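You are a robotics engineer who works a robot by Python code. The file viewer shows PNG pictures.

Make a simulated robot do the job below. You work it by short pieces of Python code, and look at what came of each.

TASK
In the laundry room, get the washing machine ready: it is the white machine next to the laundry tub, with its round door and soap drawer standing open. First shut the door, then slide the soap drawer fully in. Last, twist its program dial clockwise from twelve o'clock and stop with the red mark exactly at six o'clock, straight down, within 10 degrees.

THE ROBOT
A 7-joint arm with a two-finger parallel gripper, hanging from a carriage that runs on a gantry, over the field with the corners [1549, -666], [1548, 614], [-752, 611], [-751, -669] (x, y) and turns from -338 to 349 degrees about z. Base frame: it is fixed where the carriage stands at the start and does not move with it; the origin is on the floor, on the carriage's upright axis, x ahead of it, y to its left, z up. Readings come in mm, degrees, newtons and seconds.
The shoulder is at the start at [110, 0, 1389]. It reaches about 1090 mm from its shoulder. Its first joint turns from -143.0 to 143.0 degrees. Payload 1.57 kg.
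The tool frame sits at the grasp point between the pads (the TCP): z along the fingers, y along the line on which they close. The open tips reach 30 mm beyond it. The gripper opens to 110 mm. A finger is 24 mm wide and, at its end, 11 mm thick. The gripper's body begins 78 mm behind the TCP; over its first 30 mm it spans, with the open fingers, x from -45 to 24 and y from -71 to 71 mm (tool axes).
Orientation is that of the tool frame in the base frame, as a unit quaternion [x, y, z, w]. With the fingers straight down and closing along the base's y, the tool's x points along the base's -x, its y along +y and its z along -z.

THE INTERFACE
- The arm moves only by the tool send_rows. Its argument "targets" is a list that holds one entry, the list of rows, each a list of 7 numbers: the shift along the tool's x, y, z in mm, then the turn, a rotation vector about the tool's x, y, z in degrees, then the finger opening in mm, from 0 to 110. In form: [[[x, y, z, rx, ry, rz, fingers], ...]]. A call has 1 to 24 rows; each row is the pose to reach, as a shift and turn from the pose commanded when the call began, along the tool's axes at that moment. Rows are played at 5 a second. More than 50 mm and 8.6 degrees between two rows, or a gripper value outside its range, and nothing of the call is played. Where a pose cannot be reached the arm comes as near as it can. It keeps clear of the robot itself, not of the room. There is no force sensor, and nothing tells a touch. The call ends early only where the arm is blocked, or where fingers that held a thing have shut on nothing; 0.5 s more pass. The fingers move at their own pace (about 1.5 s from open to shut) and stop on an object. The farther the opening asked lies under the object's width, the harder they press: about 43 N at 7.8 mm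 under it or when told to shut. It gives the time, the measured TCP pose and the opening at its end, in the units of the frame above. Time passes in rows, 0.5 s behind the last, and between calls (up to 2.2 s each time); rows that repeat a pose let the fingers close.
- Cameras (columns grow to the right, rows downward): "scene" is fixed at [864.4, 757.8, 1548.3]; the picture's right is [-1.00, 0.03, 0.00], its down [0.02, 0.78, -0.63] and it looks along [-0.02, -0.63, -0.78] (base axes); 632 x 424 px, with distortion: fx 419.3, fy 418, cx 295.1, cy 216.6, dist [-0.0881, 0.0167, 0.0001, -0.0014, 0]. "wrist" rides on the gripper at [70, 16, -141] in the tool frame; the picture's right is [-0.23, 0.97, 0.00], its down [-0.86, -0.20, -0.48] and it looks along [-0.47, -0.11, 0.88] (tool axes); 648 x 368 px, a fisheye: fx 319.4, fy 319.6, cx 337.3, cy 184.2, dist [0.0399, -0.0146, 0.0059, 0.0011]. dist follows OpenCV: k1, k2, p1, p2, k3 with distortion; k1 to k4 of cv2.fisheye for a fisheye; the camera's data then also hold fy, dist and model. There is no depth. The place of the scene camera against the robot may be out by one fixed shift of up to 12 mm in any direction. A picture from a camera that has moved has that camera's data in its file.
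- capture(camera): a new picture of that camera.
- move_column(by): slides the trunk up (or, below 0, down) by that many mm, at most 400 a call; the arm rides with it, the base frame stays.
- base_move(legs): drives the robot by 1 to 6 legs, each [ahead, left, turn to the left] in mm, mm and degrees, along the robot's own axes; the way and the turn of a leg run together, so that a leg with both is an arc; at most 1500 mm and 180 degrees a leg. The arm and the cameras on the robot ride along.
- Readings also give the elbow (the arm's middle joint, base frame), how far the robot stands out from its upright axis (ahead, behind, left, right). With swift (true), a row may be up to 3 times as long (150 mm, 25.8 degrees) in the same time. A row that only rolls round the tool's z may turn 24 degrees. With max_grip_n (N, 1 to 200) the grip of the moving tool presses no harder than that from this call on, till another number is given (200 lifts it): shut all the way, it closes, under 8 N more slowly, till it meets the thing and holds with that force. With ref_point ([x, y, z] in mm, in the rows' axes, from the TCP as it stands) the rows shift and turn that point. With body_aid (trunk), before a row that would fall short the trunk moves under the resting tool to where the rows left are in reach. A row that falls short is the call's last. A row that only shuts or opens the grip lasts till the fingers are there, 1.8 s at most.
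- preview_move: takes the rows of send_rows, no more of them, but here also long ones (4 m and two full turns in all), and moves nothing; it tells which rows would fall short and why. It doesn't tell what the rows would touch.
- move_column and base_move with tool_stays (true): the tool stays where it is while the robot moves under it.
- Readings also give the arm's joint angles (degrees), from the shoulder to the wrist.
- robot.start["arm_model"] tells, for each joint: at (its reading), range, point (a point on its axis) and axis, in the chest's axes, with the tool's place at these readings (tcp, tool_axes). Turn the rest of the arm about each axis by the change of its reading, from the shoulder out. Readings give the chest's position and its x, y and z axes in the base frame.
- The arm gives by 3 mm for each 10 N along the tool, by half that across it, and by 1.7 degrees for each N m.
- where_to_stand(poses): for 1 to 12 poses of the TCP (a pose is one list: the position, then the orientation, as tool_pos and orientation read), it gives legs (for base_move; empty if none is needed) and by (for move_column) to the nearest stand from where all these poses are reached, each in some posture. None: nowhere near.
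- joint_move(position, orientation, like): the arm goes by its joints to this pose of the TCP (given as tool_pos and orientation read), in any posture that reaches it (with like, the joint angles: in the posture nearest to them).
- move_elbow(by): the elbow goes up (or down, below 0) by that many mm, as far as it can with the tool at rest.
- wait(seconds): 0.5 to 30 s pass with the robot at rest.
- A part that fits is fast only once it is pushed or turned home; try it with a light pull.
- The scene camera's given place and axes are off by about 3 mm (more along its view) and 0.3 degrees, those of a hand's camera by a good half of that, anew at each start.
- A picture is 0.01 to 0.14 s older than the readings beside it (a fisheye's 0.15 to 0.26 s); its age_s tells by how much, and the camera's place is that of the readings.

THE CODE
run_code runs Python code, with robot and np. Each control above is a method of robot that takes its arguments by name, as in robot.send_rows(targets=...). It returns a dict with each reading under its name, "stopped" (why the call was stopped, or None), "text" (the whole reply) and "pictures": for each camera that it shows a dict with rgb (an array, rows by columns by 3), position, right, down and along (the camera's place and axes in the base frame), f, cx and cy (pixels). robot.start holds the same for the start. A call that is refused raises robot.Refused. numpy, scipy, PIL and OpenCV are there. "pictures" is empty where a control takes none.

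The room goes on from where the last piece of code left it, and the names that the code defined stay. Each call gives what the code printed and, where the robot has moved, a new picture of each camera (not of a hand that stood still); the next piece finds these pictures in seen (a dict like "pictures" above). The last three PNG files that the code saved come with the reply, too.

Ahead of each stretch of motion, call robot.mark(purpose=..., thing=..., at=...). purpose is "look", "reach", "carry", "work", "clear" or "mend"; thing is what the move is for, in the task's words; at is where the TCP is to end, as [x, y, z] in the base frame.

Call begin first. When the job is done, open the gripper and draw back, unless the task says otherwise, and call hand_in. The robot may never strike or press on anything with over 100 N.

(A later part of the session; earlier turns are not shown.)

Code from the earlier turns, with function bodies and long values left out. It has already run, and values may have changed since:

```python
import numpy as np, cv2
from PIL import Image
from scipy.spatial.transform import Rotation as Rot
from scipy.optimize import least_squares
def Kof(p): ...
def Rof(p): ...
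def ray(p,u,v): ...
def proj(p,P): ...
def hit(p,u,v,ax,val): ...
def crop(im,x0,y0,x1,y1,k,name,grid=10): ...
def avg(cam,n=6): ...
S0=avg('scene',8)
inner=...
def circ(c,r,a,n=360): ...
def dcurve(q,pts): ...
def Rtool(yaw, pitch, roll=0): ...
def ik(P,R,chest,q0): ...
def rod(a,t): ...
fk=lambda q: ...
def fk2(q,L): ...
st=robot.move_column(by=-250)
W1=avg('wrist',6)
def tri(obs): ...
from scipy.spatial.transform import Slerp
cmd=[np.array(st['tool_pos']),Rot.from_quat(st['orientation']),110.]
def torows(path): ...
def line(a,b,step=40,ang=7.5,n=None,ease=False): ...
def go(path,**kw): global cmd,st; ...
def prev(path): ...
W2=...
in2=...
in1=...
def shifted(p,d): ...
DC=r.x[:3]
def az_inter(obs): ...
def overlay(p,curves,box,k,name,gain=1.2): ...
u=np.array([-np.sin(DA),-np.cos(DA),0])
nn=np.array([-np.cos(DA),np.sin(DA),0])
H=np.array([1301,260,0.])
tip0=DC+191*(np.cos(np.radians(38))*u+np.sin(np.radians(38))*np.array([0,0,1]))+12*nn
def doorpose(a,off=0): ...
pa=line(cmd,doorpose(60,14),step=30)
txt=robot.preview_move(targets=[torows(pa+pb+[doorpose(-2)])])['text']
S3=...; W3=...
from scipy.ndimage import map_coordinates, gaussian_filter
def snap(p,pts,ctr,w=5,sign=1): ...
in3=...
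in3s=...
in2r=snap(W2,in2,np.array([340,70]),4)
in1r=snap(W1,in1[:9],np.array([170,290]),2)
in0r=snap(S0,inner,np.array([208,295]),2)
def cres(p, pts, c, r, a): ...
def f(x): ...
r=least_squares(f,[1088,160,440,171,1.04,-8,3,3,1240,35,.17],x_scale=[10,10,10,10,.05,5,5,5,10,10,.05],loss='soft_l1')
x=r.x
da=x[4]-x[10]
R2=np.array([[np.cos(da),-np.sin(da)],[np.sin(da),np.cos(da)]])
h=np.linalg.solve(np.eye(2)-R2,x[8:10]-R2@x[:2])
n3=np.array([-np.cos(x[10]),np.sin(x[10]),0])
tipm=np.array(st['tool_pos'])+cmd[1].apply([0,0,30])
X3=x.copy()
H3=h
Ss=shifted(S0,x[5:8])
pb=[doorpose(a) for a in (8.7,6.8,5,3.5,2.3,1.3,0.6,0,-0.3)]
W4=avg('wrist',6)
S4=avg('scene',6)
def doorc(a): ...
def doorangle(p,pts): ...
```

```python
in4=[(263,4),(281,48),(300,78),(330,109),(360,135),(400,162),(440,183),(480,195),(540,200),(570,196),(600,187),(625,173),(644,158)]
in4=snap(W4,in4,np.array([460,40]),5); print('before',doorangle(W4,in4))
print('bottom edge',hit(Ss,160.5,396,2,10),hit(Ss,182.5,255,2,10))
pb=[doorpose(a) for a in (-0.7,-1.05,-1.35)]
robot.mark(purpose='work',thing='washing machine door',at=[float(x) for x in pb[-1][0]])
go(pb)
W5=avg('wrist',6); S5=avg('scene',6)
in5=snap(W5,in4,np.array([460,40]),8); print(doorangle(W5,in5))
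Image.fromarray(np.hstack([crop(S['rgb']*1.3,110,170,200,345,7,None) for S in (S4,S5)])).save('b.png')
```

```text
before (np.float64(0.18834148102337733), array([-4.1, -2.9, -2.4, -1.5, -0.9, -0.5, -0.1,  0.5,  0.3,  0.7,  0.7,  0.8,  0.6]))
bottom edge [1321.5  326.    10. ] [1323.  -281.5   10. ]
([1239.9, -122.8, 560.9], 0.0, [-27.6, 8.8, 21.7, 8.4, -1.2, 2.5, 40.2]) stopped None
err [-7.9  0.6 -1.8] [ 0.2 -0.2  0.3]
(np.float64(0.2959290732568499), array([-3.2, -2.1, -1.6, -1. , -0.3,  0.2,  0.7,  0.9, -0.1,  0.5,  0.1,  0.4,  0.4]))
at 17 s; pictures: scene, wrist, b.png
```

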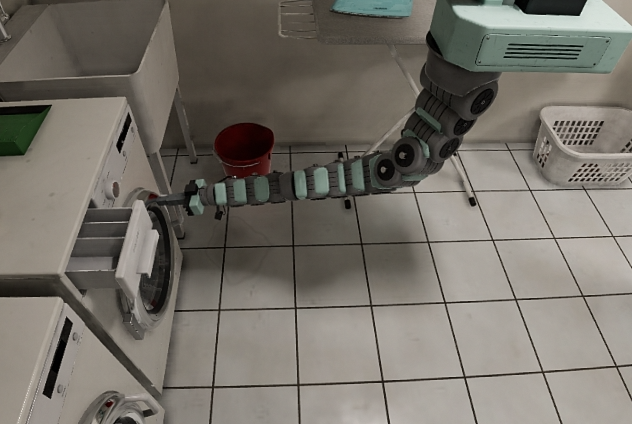

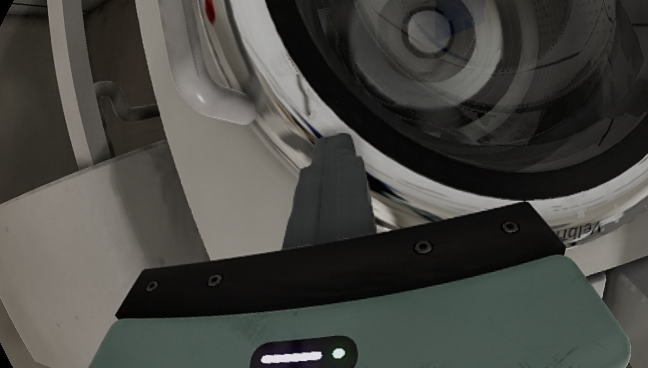

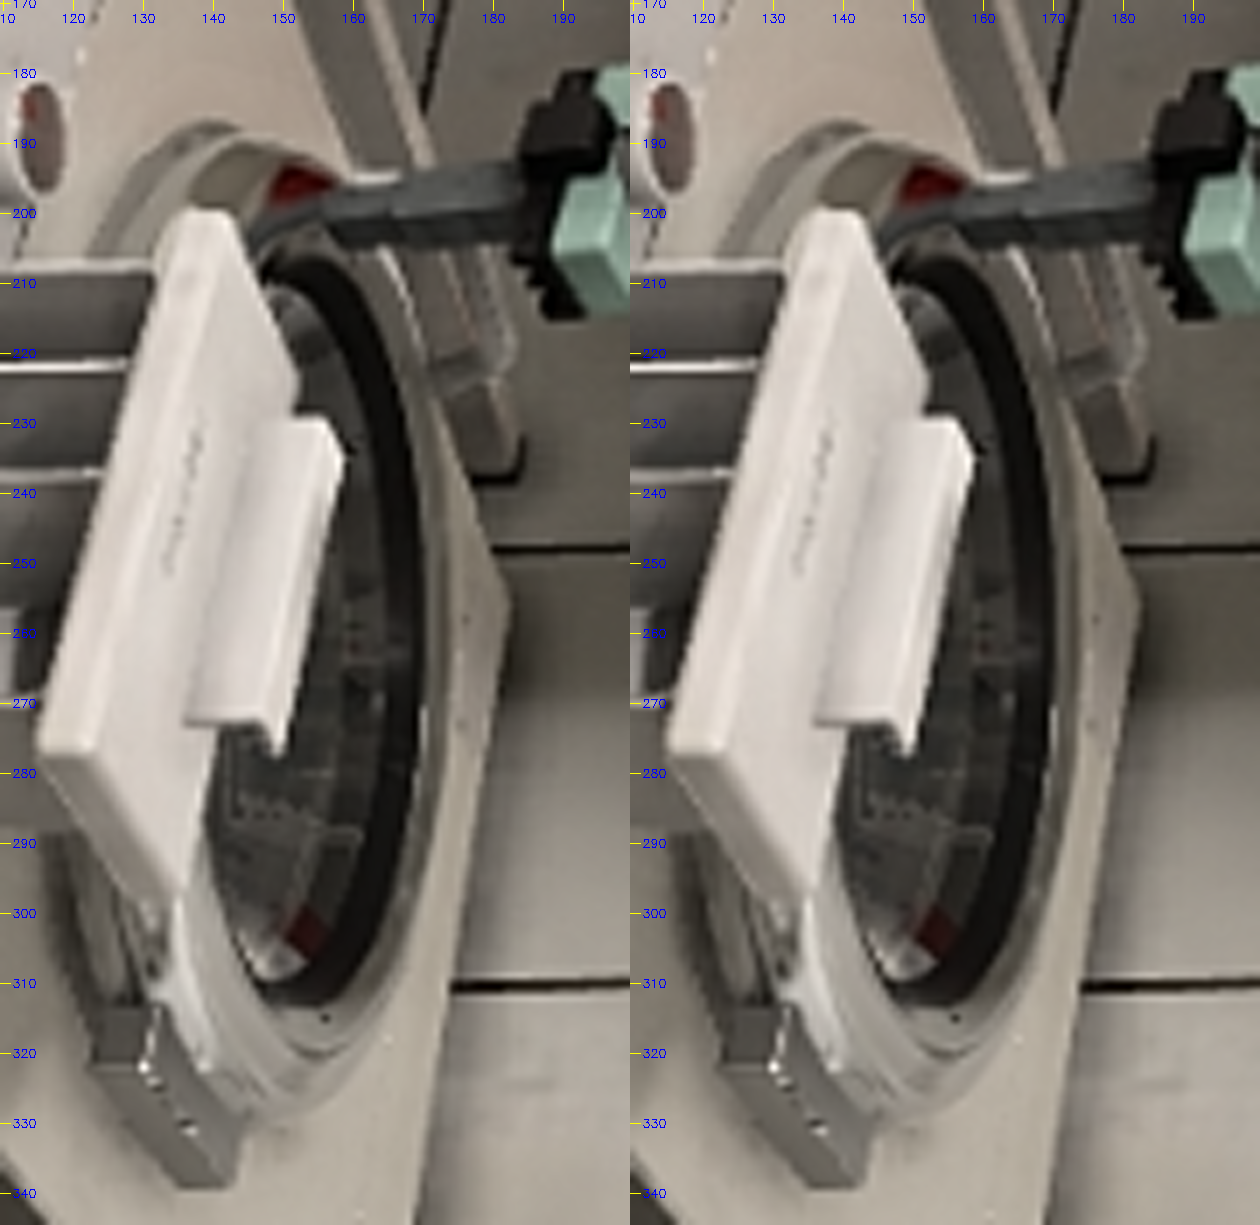

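```python
for z in (815,825): print('drawer top',z,hit(Ss,115,277,2,z),hit(Ss,122.5,277,2,z),hit(Ss,135.5,200,2,z),hit(Ss,141.5,200,2,z))
for X in (1188,1193):
    a=hit(Ss,136,272.5,0,X); print('bottom',hit(Ss,135,298,0,X),'handle root',a,hit(Ss,147.5,272.5,2,a[2]),hit(Ss,156,229,2,a[2]),hit(Ss,149.5,278,1,a[1]))
def bez(Ps,R0,R1,g0,g1,n,ease=0.5):
    Ps=np.array(Ps,float); tt=np.linspace(0,1,400)[:,None]
    C=(1-tt)**3*Ps[0]+3*tt*(1-tt)**2*Ps[1]+3*tt**2*(1-tt)*Ps[2]+tt**3*Ps[3]
    s=np.r_[0,np.cumsum(np.linalg.norm(np.diff(C,axis=0),axis=1))]; s/=s[-1]
    ts=np.arange(1,n+1)/n; ts=np.clip(ts-ease*np.sin(2*np.pi*ts)/(2*np.pi),0,1)
    sl=Slerp([0,1],Rot.concatenate([R0,R1]))
    return [(np.array([np.interp(t,s,C[:,k]) for k in range(3)]),sl(t),float(g0+t*(g1-g0))) for t in ts]
p2=bez([cmd[0],[1110,-110,595],[1050,90,770],[1085,215,795]],cmd[1],Rtool(0,4),0,0,16)
print(np.array([p for p,_,_ in p2]))
prev(p2+[([1280,215,800],Rtool(0,4),0),([1190,130,790],Rtool(0,0,-45),0),([1190,30,775],Rtool(0,0,-90),0),([1275,30,775],Rtool(0,0,-90),0),([1275,30,775],Rtool(0,0,0),0),([1275,30,775],Rtool(0,0,95),0)])
```

```text
drawer top 815 [1210.1  313.5  815. ] [1194.3  313.8  815. ] [1211.7  103.2  815. ] [1197.2  103.6  815. ]
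drawer top 825 [1205.2  319.6  825. ] [1189.7  319.8  825. ] [1206.8  112.1  825. ] [1192.6  112.5  825. ]
bottom [1188.   323.9  743.3] handle root [1188.   275.   769.1] [1162.4  275.5  769.1] [1165.   155.6  769.1] [1164.7  275.   744.9]
bottom [1193.   317.4  731.3] handle root [1193.   267.8  757.4] [1167.   268.3  757.4] [1169.7  146.6  757.4] [1169.3  267.8  732.9]
[[1233.1 -121.2  566.8]
 [1217.  -117.   572.7]
 [1198.5 -109.5  581.6]
 [1177.9  -97.4  594.5]
 [1156.2  -79.5  611.9]
 [1135.1  -55.6  633.4]
 [1116.2  -26.3  657.9]
 [1100.5    6.8  683.7]
 [1088.6   41.8  709. ]
 [1080.7   76.7  732.1]
 [1076.4  109.5  751.7]
 [1075.2  138.7  767.2]
 [1076.2  163.5  778.5]
 [1078.4  183.7  786.3]
 [1081.4  200.4  791.5]
 [1085.   215.   795. ]]
every row is in reach
at 17 s; pictures: scene, wrist
```

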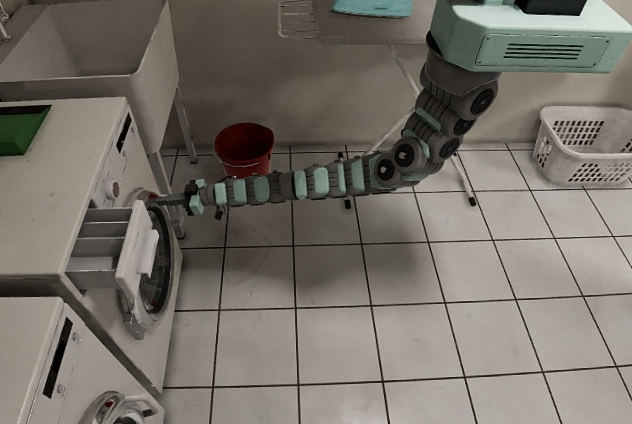

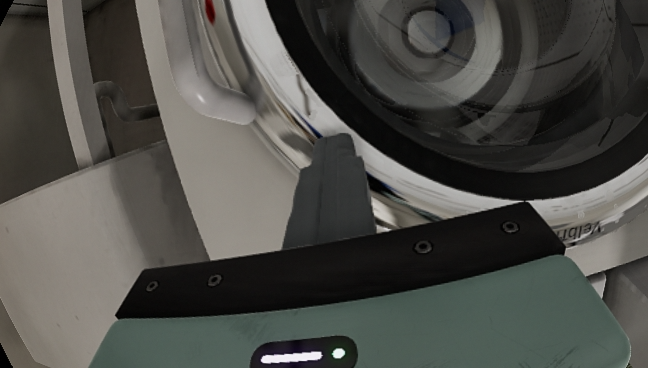

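```python
robot.mark(purpose='reach',thing='soap drawer',at=[1085,215,795])
go(p2)
W6=avg('wrist',6); S6=avg('scene',6)
crop(W6['rgb']*1.2,0,0,648,368,2,'a.png',grid=20)
Image.fromarray(np.hstack([crop(S['rgb']*1.3,110,170,200,345,7,None) for S in (S5,S6)])).save('b.png')
```

```text
([1085.9, 214.8, 794.5], 0.0, [-38.9, 3.5, 5.2, 30.7, -40.6, -21.0, 36.9]) stopped None
err [ 0.9 -0.2 -0.5] [ 0.1  0.1 -0.1]
at 21 s; pictures: scene, wrist, a.png, b.png
```

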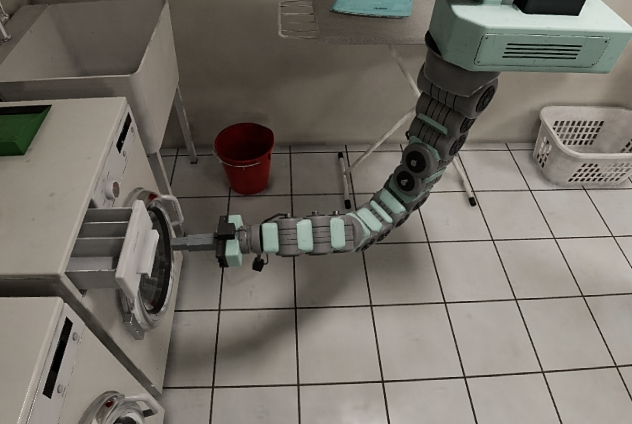

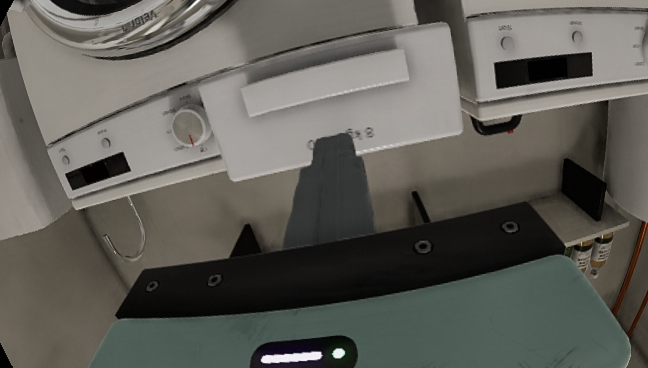

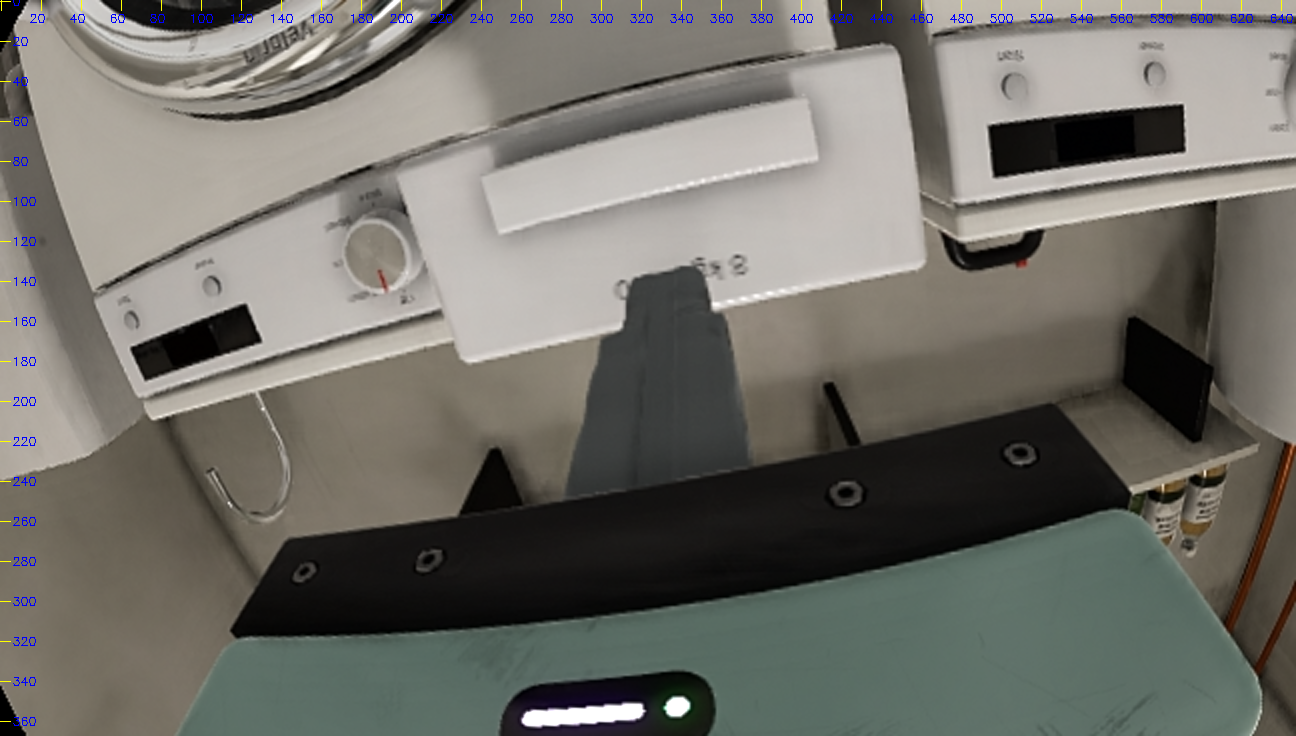

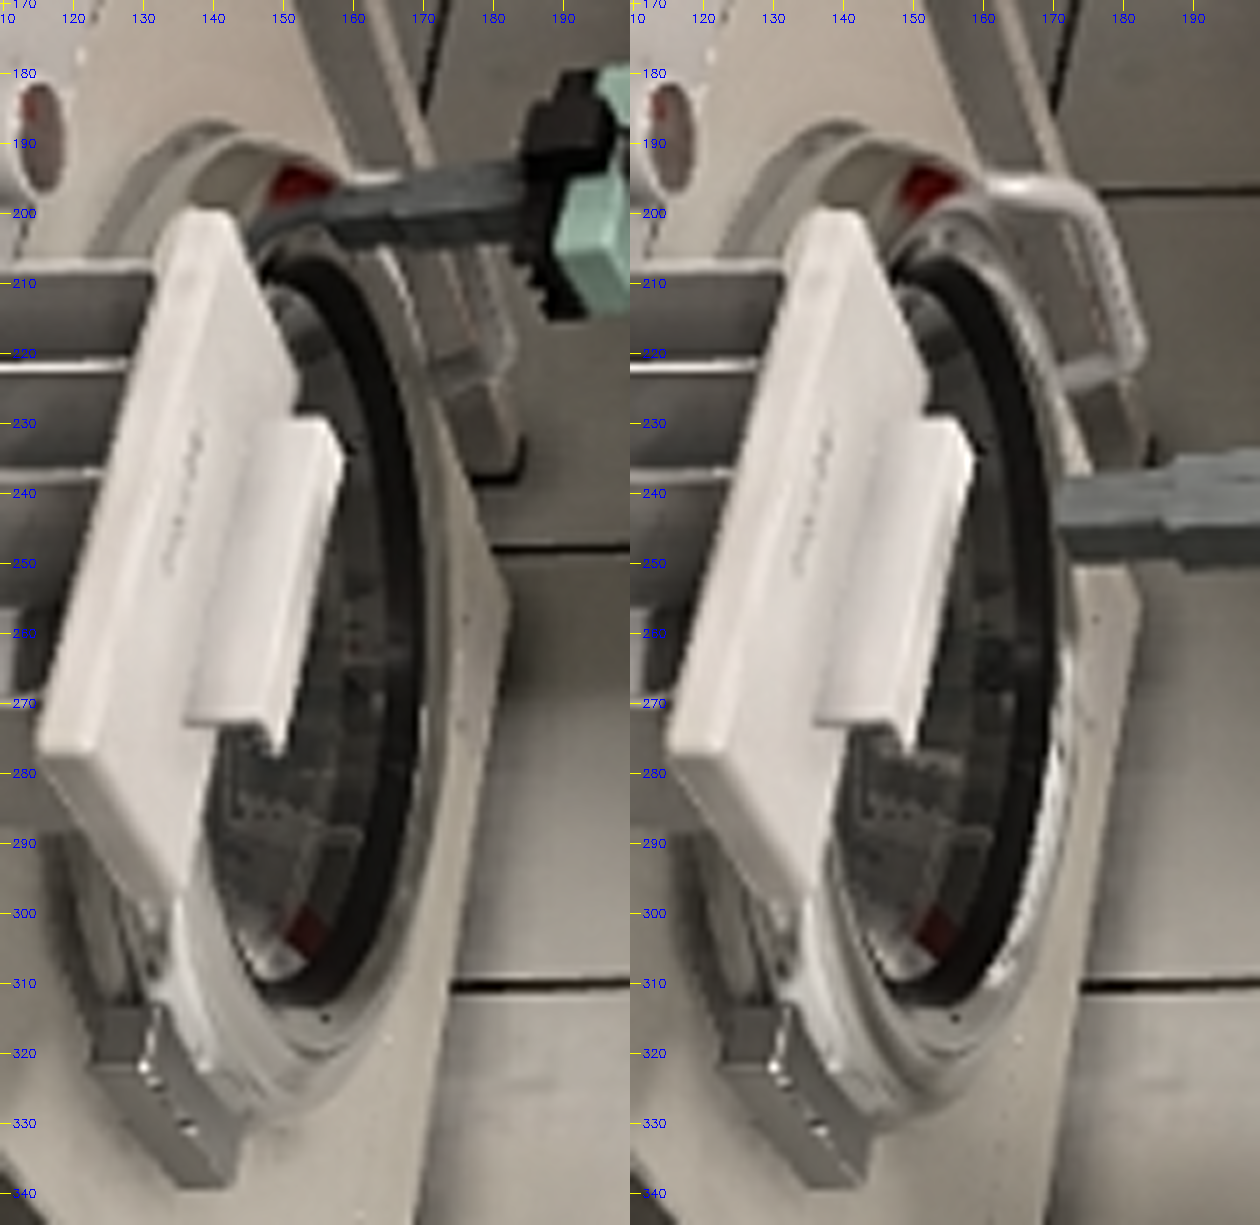

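```python
for nm,a,b in [('drawer TL',(122.5,277.5),(461,132)),('drawer TR',(141.5,200),(231,180)),('drawer BL',(135.5,298),(448,24)),('handle TL',(147.3,272.5),(408,79)),('handle TR',(156,229),(249,116)),('handle BL',(149.5,278),(402,48)),('dial',(115.3,189),(187,127.5)),('disp TR',(128,112),(72,189)),('disp BR',(131.3,120),(65,173)),('disp TL',(115.7,145),(130,170)),('disp BL',(119.3,153),(122.5,151)),('panel top R',(128,104),(72,198)),('lid',(125,97),(77,208.5))]:
    print(nm,*tri([(Ss,*a),(W6,*b)]))
crop(W6['rgb']*1.2,140,70,250,185,9,'a.png')
print(proj(Ss,[np.array(st['tool_pos'])+cmd[1].apply(v) for v in ([-12,-11,30],[-12,11,30],[12,11,30])]))
```

```text
drawer TL [1191.6  317.2  821.3] [1.3 1.3]
drawer TR [1194.1  109.7  821.8] [0.1 0.1]
drawer BL [1191.5  317.9  732.4] [0.1 0.1]
handle TL [1164.1  273.4  766.1] [0.2 0.2]
handle TR [1166.   154.7  766.8] [0.7 0.7]
handle BL [1165.3  273.8  743.8] [0.5 0.5]
dial [1291.7   29.5  776.1] [0.2 0.2]
disp TR [1312.5 -248.3  809.1] [0.8 0.8]
disp BR [1312.  -247.8  779.6] [0. 0.]
disp TL [1312.  -101.5  810.2] [0.1 0.1]
disp BL [1312.2 -101.6  780.4] [0.6 0.6]
panel top R [1313.  -263.6  825. ] [1.1 1.1]
lid [1316.3 -268.3  846.5] [0.8 0.8]
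[[169.6 236.2]
 [168.  244.3]
 [171.3 250.4]]
at 21 s; pictures: a.png
```

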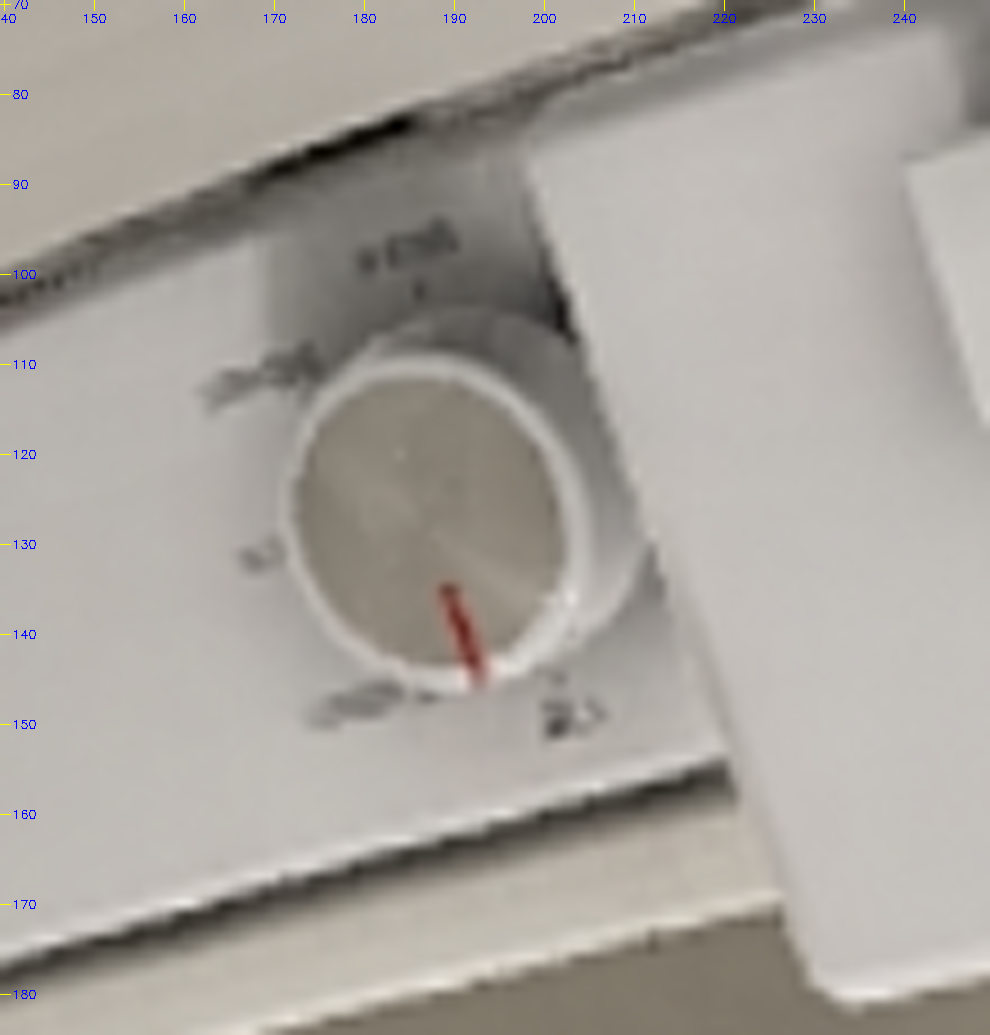

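```python
R=Rtool(0,4)
pb=[([x,213.5,796],R,0.) for x in (1105,1130,1150,1163,1177,1195,1215,1235,1252,1265,1274,1280,1283)]
robot.mark(purpose='work',thing='soap drawer',at=[1283,213.5,796])
go(pb)
W7=avg('wrist',6); S7=avg('scene',6)
crop(W7['rgb']*1.2,0,0,648,368,2,'a.png',grid=20)
crop(S7['rgb']*1.2,40,160,190,320,7,'b.png')
```

```text
([1282.4, 212.8, 795.1], 0.0, [-29.3, 13.8, 5.0, 17.5, -39.4, -12.0, 43.5]) stopped None
err [-0.6 -0.7 -0.9] [ 0.1  0.1 -0.1]
at 24 s; pictures: scene, wrist, a.png, b.png
```

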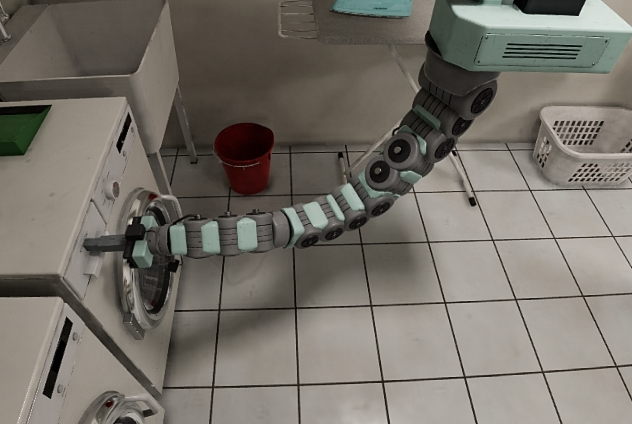

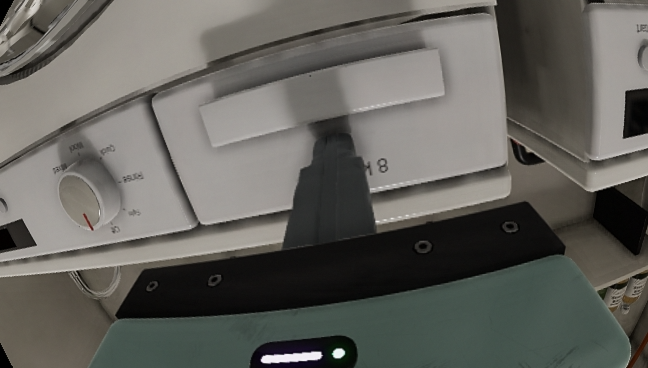

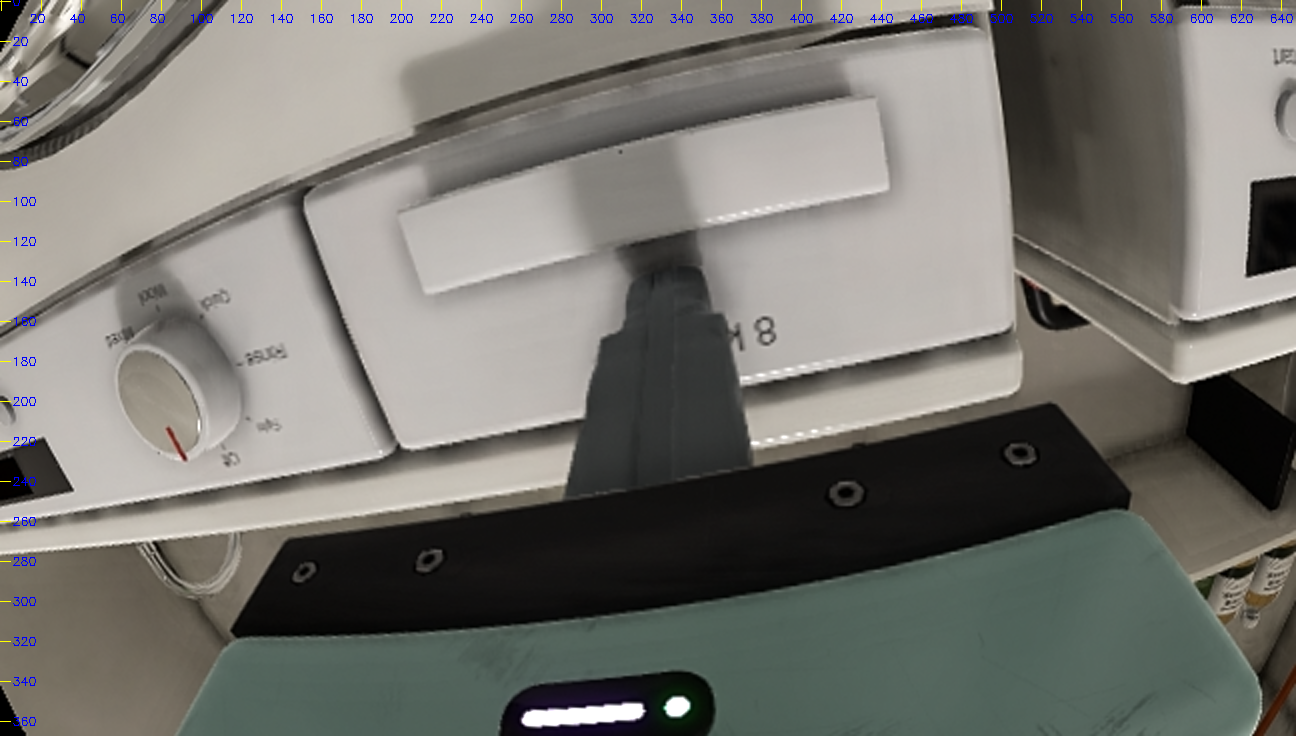

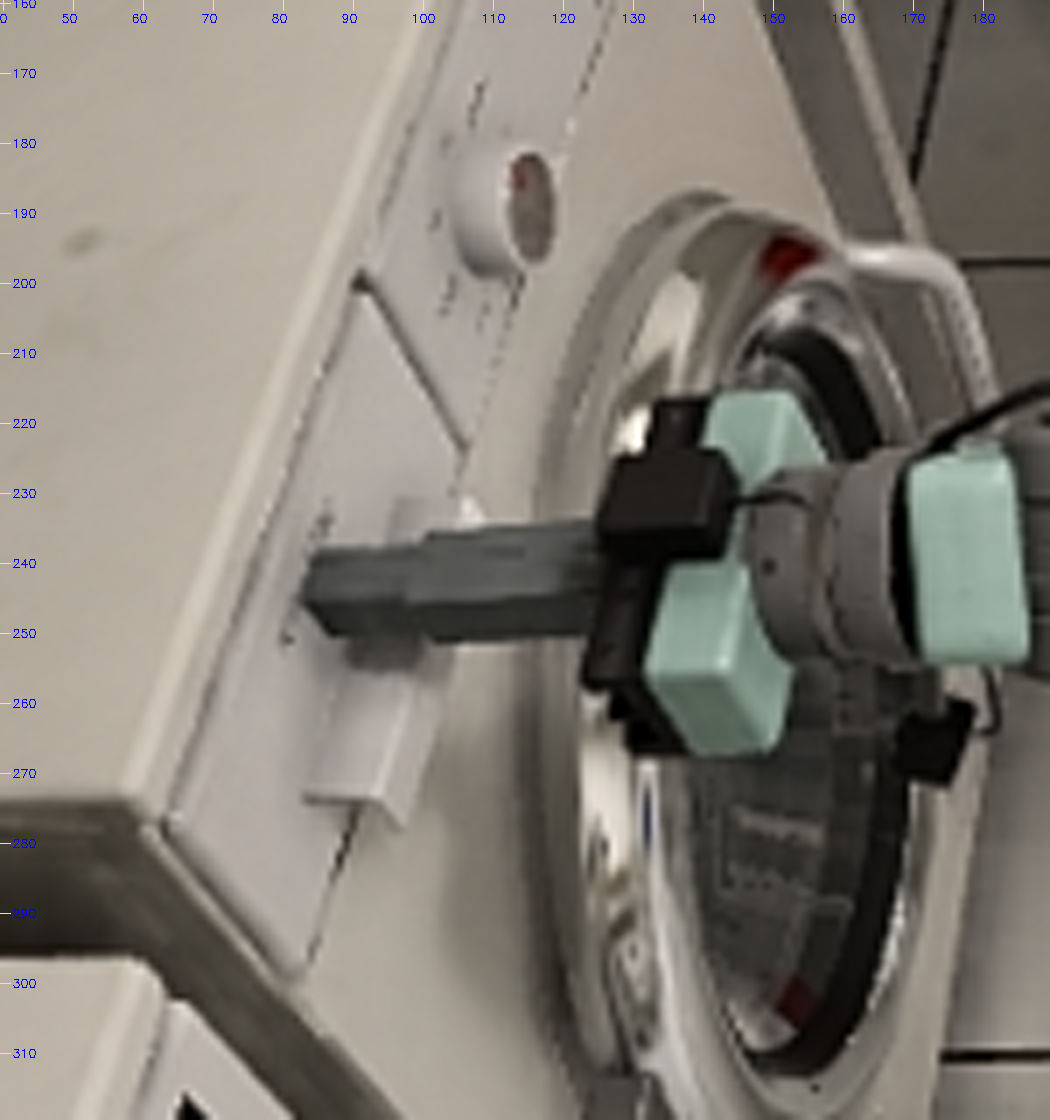

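```python
robot.mark(purpose='work',thing='soap drawer',at=[1289,213.5,796])
go([([1286,213.5,796],R,0.),([1289,213.5,796],R,0.)])
W8=avg('wrist',6); S8=avg('scene',6)
crop(W7['rgb']*1.2,40,135,150,245,9,'a.png')
crop(S7['rgb']*1.2,95,170,130,210,24,'b.png',grid=5)
```

```text
([1282.5, 212.8, 794.9], 0.0, [-29.4, 14.0, 5.1, 17.3, -40.2, -11.8, 44.4]) stopped None
err [-6.5 -0.7 -1.1] [ 0.1 -0.4 -0.1]
at 25 s; pictures: scene, wrist, a.png, b.png
```

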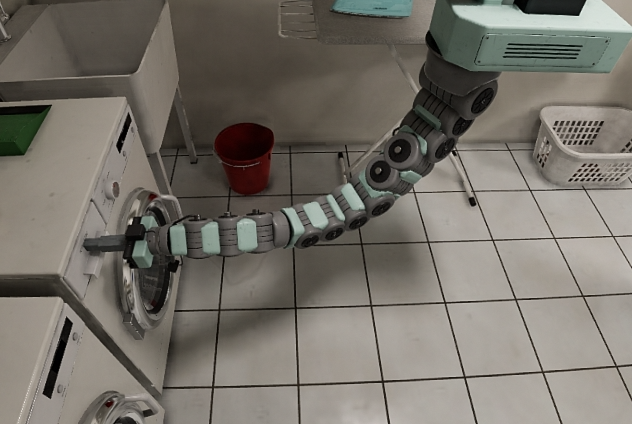

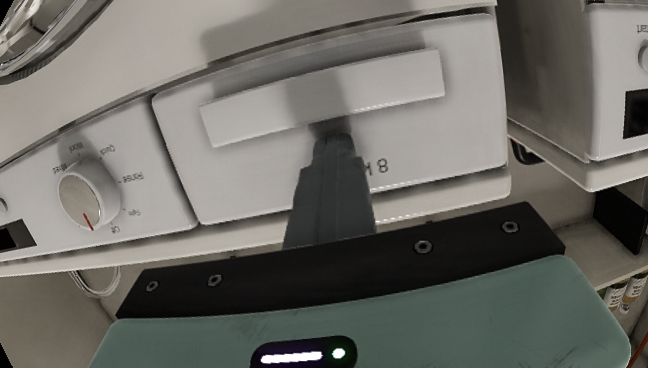

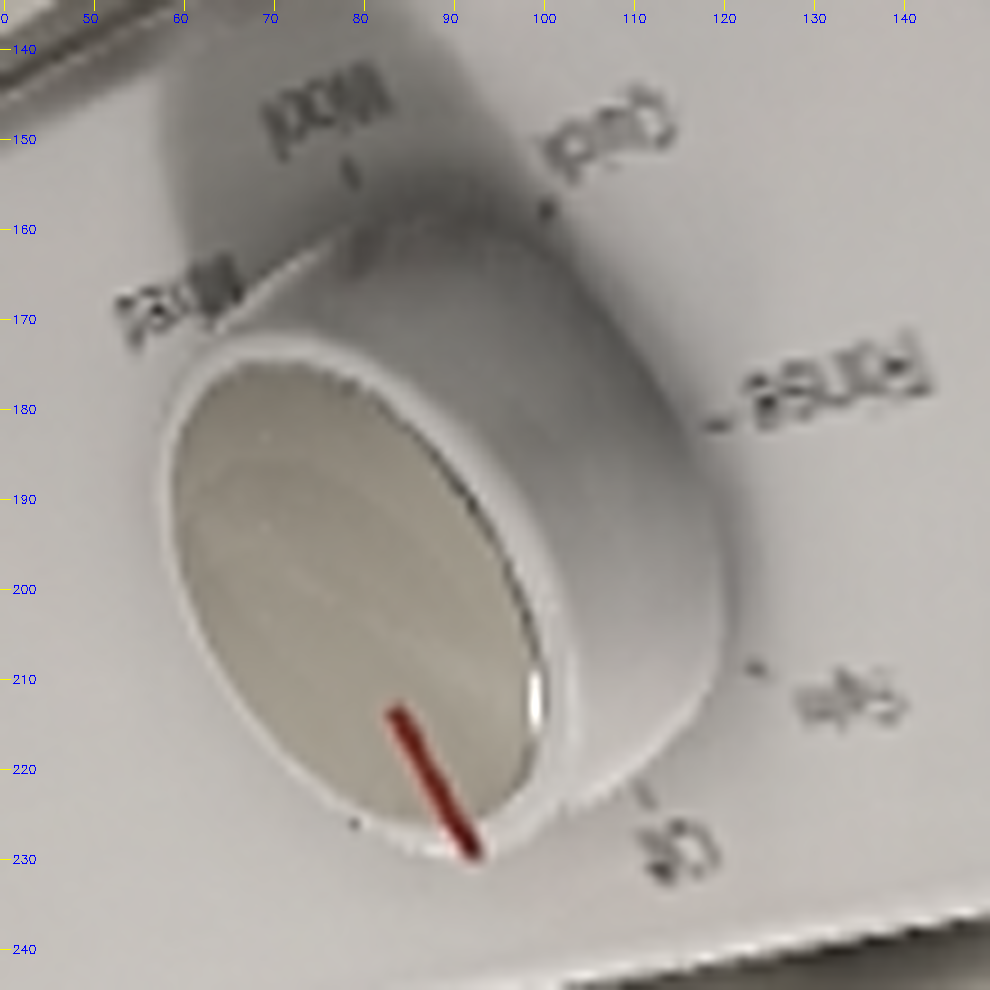

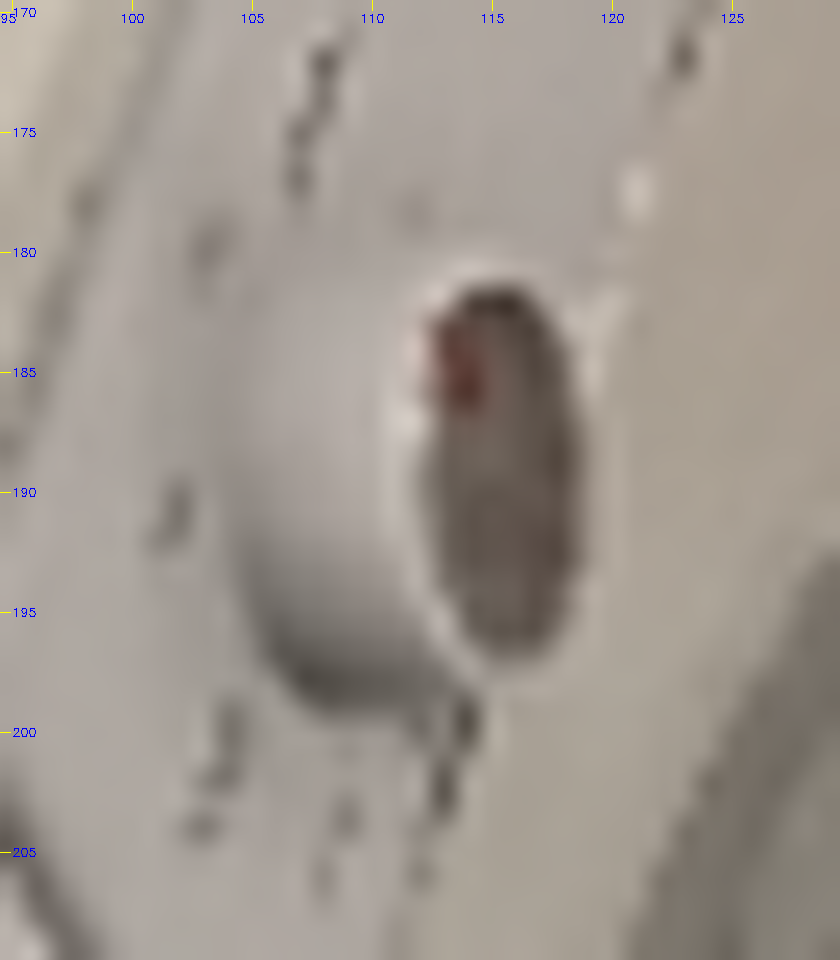

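```python
d7=snap(W7,[(84,226.5),(74,221),(66,211),(60,198),(59,186),(62,178),(70,174.5),(79,178),(88,186),(95,197),(99,208)],np.array([79,200]),2)
d7=np.r_[d7,[[98.7,220],[96,224]]]
d6=snap(W6,[(188,143.7),(181,141),(175,135),(172,126),(174,117),(179,112.5),(186,111),(194,114),(200,121),(202.3,130),(200.5,137),(196,142)],np.array([187,127.5]),1)
ds=np.array([(115,181.3),(117.3,182.7),(118.7,187),(118.8,192),(117.8,195.8),(115.7,197.2),(113.3,195),(112.2,190)])
def f(x): return np.r_[cres(W7,d7,x[:3],x[3],0),cres(W6,d6,x[:3],x[3],0),cres(Ss,ds,x[:3],x[3],0)]
r=least_squares(f,[1291,29,776,21]); print(r.x,r.fun); KC=r.x[:3]; KR=r.x[3]
print('mark',hit(W7,83.5,213.3,0,KC[0]),hit(W7,92.3,229.6,0,KC[0]))
for q in [(78.5,153.5),(100.3,158),(119.3,181.7),(123.5,208.7),(111,223)]: print('tick',hit(W7,*q,0,1313))
for q in [(100,162),(116,182),(120,203),(114,216)]:
    P=hit(W7,*q,0,1312); print('base',P,np.linalg.norm((P-KC)[1:]))
for q in [(70,172),(90,183),(102,203),(57,190)]:
    P=hit(W7,*q,0,KC[0]+1.5); print('front',P,np.linalg.norm((P-KC)[1:]))
```

```text
[1291.8   30.3  777.    20.7] [ 0.1 -0.1 -0.2 -0.1 -0.5 -0.7 -0.6  0.2  0.1  0.4  0.6  0.3  0.4 -0.5 -0.1  0.3  0.8  0.8  0.4  0.1  0.1 -0.3 -0.3 -0.9 -0.5 -0.3  0.5  0.6  0.7  0.7  0.1
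 -0.3 -0.5]
mark [1291.8   29.5  786.8] [1291.8   29.6  800.5]
tick [1313.    28.8  747.8]
tick [1313.    49.3  757. ]
tick [1313.    57.5  777.7]
tick [1313.    49.1  798.4]
tick [1313.    28.2  807.3]
base [1312.    48.4  759.4] 25.245107692334717
base [1312.    55.3  777. ] 24.976461075622684
base [1312.    49.4  793. ] 24.951558497889106
base [1312.    36.6  801.9] 25.606813414199173
front [1293.3   34.7  755.9] 21.621143216630937
front [1293.3   49.9  767.8] 21.655320582530322
front [1293.3   52.2  783.6] 22.840999923910516
front [1293.3   10.4  764.5] 23.493066224095774
at 25 s; pictures: none, as the robot has not moved
```

```python
Rg=Rtool(0,0,-90)
p3=bez([cmd[0],[1205,210,797],[1195,45,778],[1236,29.3,777.5]],cmd[1],Rg,0,72,14,ease=0.25)
print(np.array([p for p,_,_ in p3]))
txt=robot.preview_move(targets=[torows(p3+[([1279,29.3,777.5],Rtool(0,0,a),72) for a in (-90,-45,0,45,90,105)])])['text']; print(txt)
if 'every row' in txt:
    robot.mark(purpose='reach',thing='program dial',at=[1236,29.3,777.5])
    go(p3)
    W9=avg('wrist',6); S9=avg('scene',6)
    crop(W9['rgb']*1.2,250,50,420,190,7,'a.png')
    crop(S9['rgb']*1.2,40,150,190,320,7,'b.png')
```

```text
[[1276.8  211.8  796. ]
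 [1264.4  207.2  795.7]
 [1252.3  199.1  795. ]
 [1241.   187.4  793.8]
 [1231.2  172.3  792.2]
 [1223.3  154.6  790.4]
 [1217.5  135.3  788.3]
 [1214.   115.4  786.2]
 [1212.6   96.1  784.1]
 [1213.2   78.1  782.2]
 [1215.6   62.   780.5]
 [1219.9   48.2  779.1]
 [1226.3   36.8  778. ]
 [1236.    29.3  777.5]]
every row is in reach
([1236.7, 29.7, 775.9], 72.0, [-35.4, 5.1, 29.8, 20.4, -12.5, -10.1, -22.5]) stopped None
err [ 0.7  0.4 -1.6] [-0.1 -0.1 -0.1]
at 28 s; pictures: scene, wrist, a.png, b.png
```

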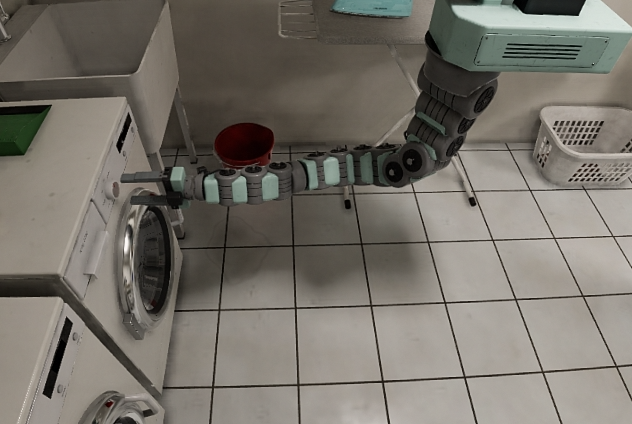

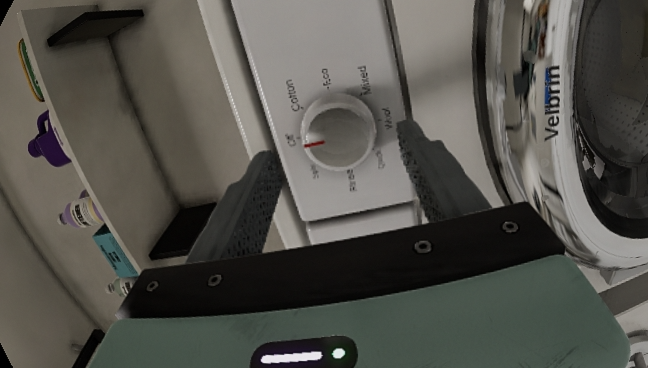

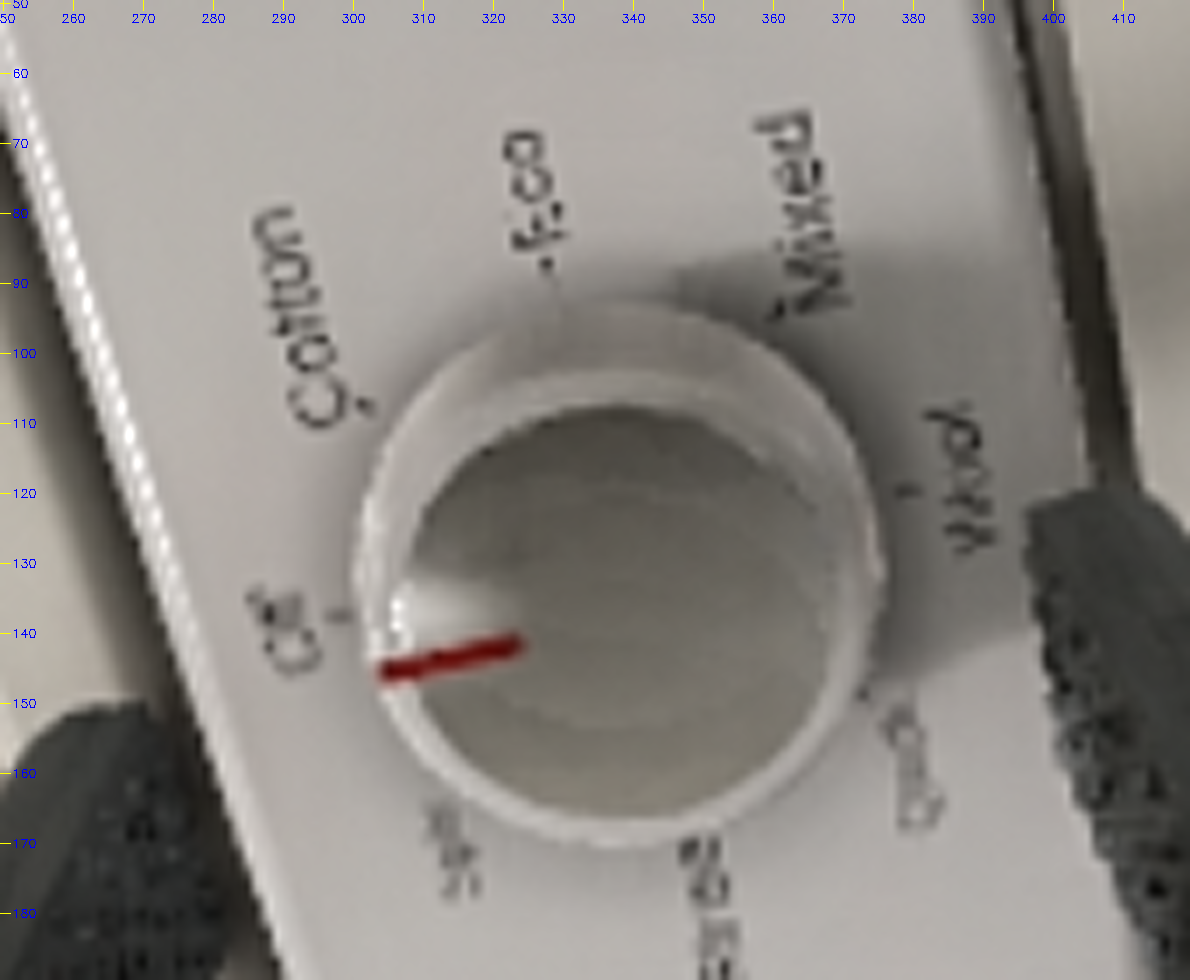

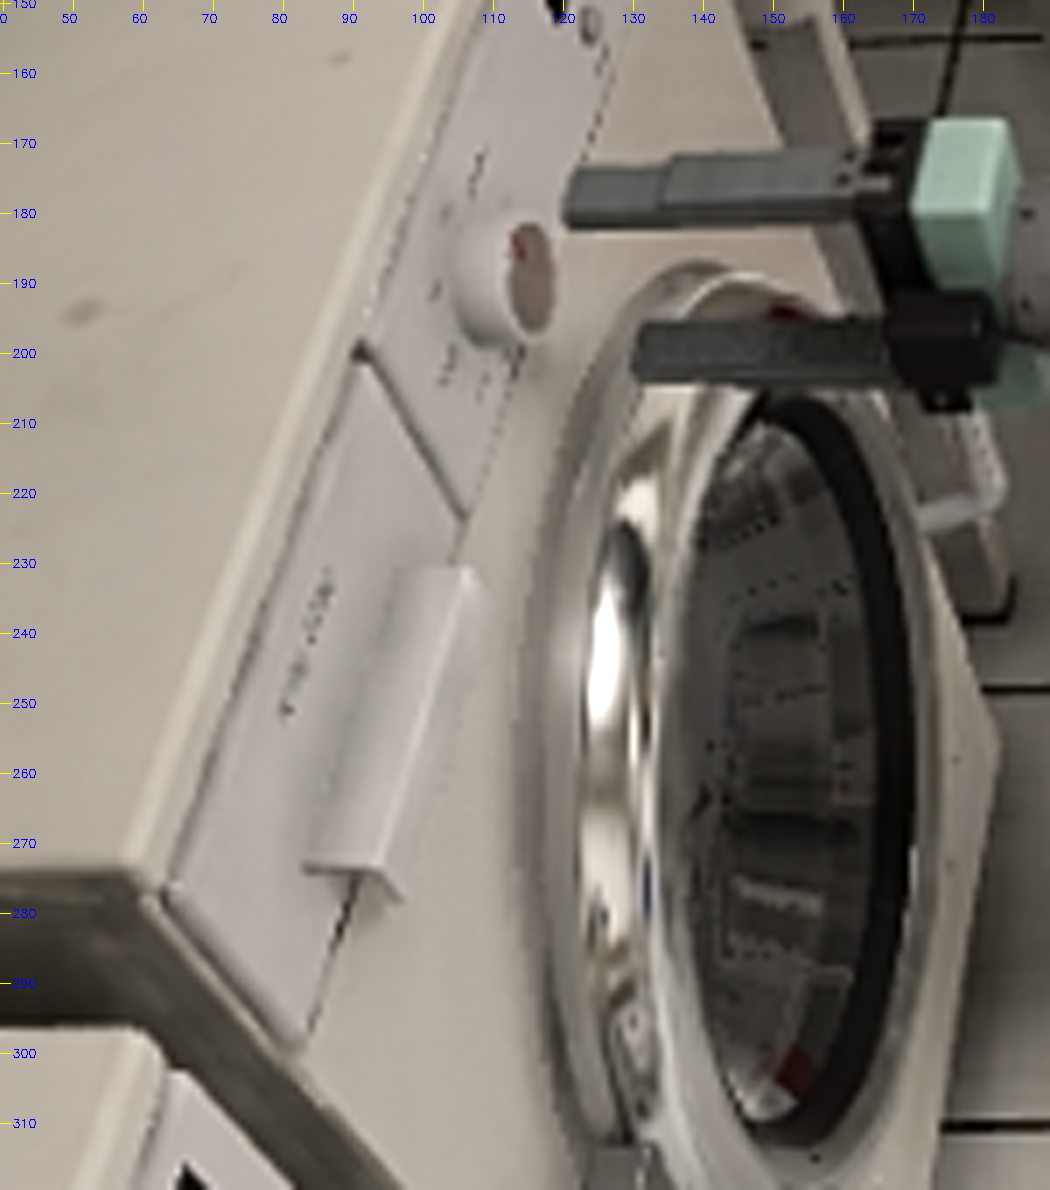

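```python
d9=snap(W9,[(308.5,128),(313,119),(322,111.5),(337,107.5),(350,110),(360,117),(366,128),(367.5,142),(363,155),(353,163),(339,166.5),(325,164),(314,157),(309,150)],np.array([337,137]),2)
def f(x): return np.r_[cres(W7,d7,x[:3],x[3],0)*.5,cres(W6,d6,x[:3],x[3],0)*.5,cres(Ss,ds,x[:3],x[3],0)*.5,cres(W9,d9,x[:3],x[3],0)]
r=least_squares(f,[1291,29,776,21],loss='soft_l1'); print(r.x,r.fun); KC=r.x[:3]; KR=r.x[3]
print('mark',hit(W9,324,141.7,0,KC[0]),hit(W9,304,145.7,0,KC[0]))
print('ticks',tri([(W9,298,137.5),(W7,111,223),(W6,201.5,144.7)]),tri([(W9,379,120),(W7,78.5,153.5),(W6,186,101.7)]))
print(tri([(W9,304,145.7),(W7,92.3,229.6),(W6,193,145.5)]))
prev([([1279,29.3,777.5],Rtool(0,0,a),72) for a in (-90,-45,0,45,90,96)])
```

```text
[1291.    31.2  776.4   20.6] [ 0.2  0.  -0.1 -0.1 -0.4 -0.7 -0.5 -0.   0.   0.2  0.4  0.4  0.5  0.   0.2  0.3  0.5  0.4  0.1 -0.2 -0.2 -0.3 -0.2 -0.4 -0.1  0.   0.2  0.2  0.2  0.1 -0.2
 -0.1 -0.1 -0.5 -0.   0.3 -0.2 -0.1  0.7  0.3 -0.8  0.3  0.2  0.1  0.1 -0.  -0.3]
mark [1291.    31.7  785.8] [1291.    31.5  799.4]
ticks (array([1310.1,   31.1,  805.7]), array([0.1, 0.6, 0.7])) (array([1310.2,   31. ,  746.9]), array([0.3, 1. , 1. ]))
(array([1290. ,   30.8,  799.5]), array([0.4, 0.8, 0.8]))
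would fall short: row 6 (row 6: joint 3, 7 at its end (1 is at the shoulder); short by 2.0 mm and 3.0 degrees; another posture of the arm reaches the last pose; with body_aid the robot looks for a place from which the rows are in reach)
at 28 s; pictures: scene, wrist
```

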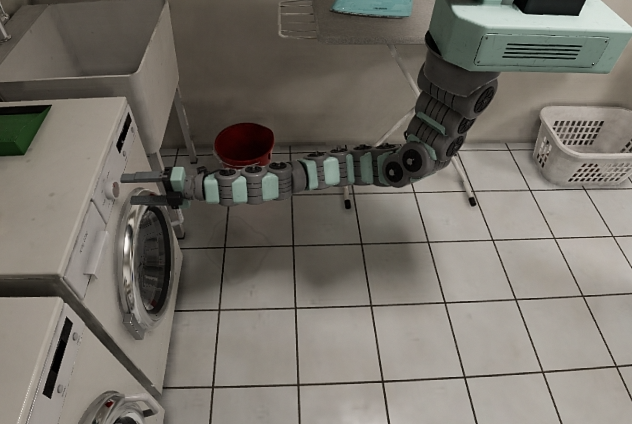

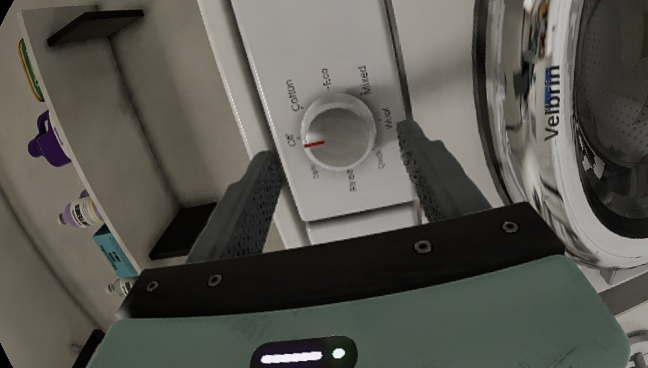

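```python
G=[1278,30.3,777.6]; A0=-120
p4=line(cmd,(G,Rtool(0,0,A0),66),n=6,ease=False)
p4[-2]=([1274,30.2,777.6],p4[-2][1],p4[-2][2]); p4[-3]=([1267,30.1,777.6],p4[-3][1],p4[-3][2])
txt=robot.preview_move(targets=[torows(p4+[(G,Rtool(0,0,A0+a),66) for a in range(15,196,15)])])['text']; print(txt)
if 'every row' in txt:
    robot.mark(purpose='reach',thing='program dial',at=G)
    go(p4+[(G,Rtool(0,0,A0),38.)])
    W10=avg('wrist',6); S10=avg('scene',6)
    crop(W10['rgb']*1.2,250,60,420,220,7,'a.png')
    crop(S10['rgb']*1.2,80,155,170,225,10,'b.png')
    prev([(G,Rtool(0,0,A0+a),38) for a in range(15,196,15)])
```

```text
every row is in reach
([1279.6, 30.2, 775.8], 50.5, [-42.0, 7.9, 29.6, 15.5, -14.5, -6.5, -54.1]) stopped None
err [ 1.6 -0.1 -1.8] [ 0.1 -0.  -0. ]
would fall short: row 13 (row 13: joint 3, 7 at its end (1 is at the shoulder); short by 2.0 mm and 26.0 degrees; another posture of the arm reaches the last pose; with body_aid the robot looks for a place from which the rows are in reach)
at 30 s; pictures: scene, wrist, a.png, b.png
```

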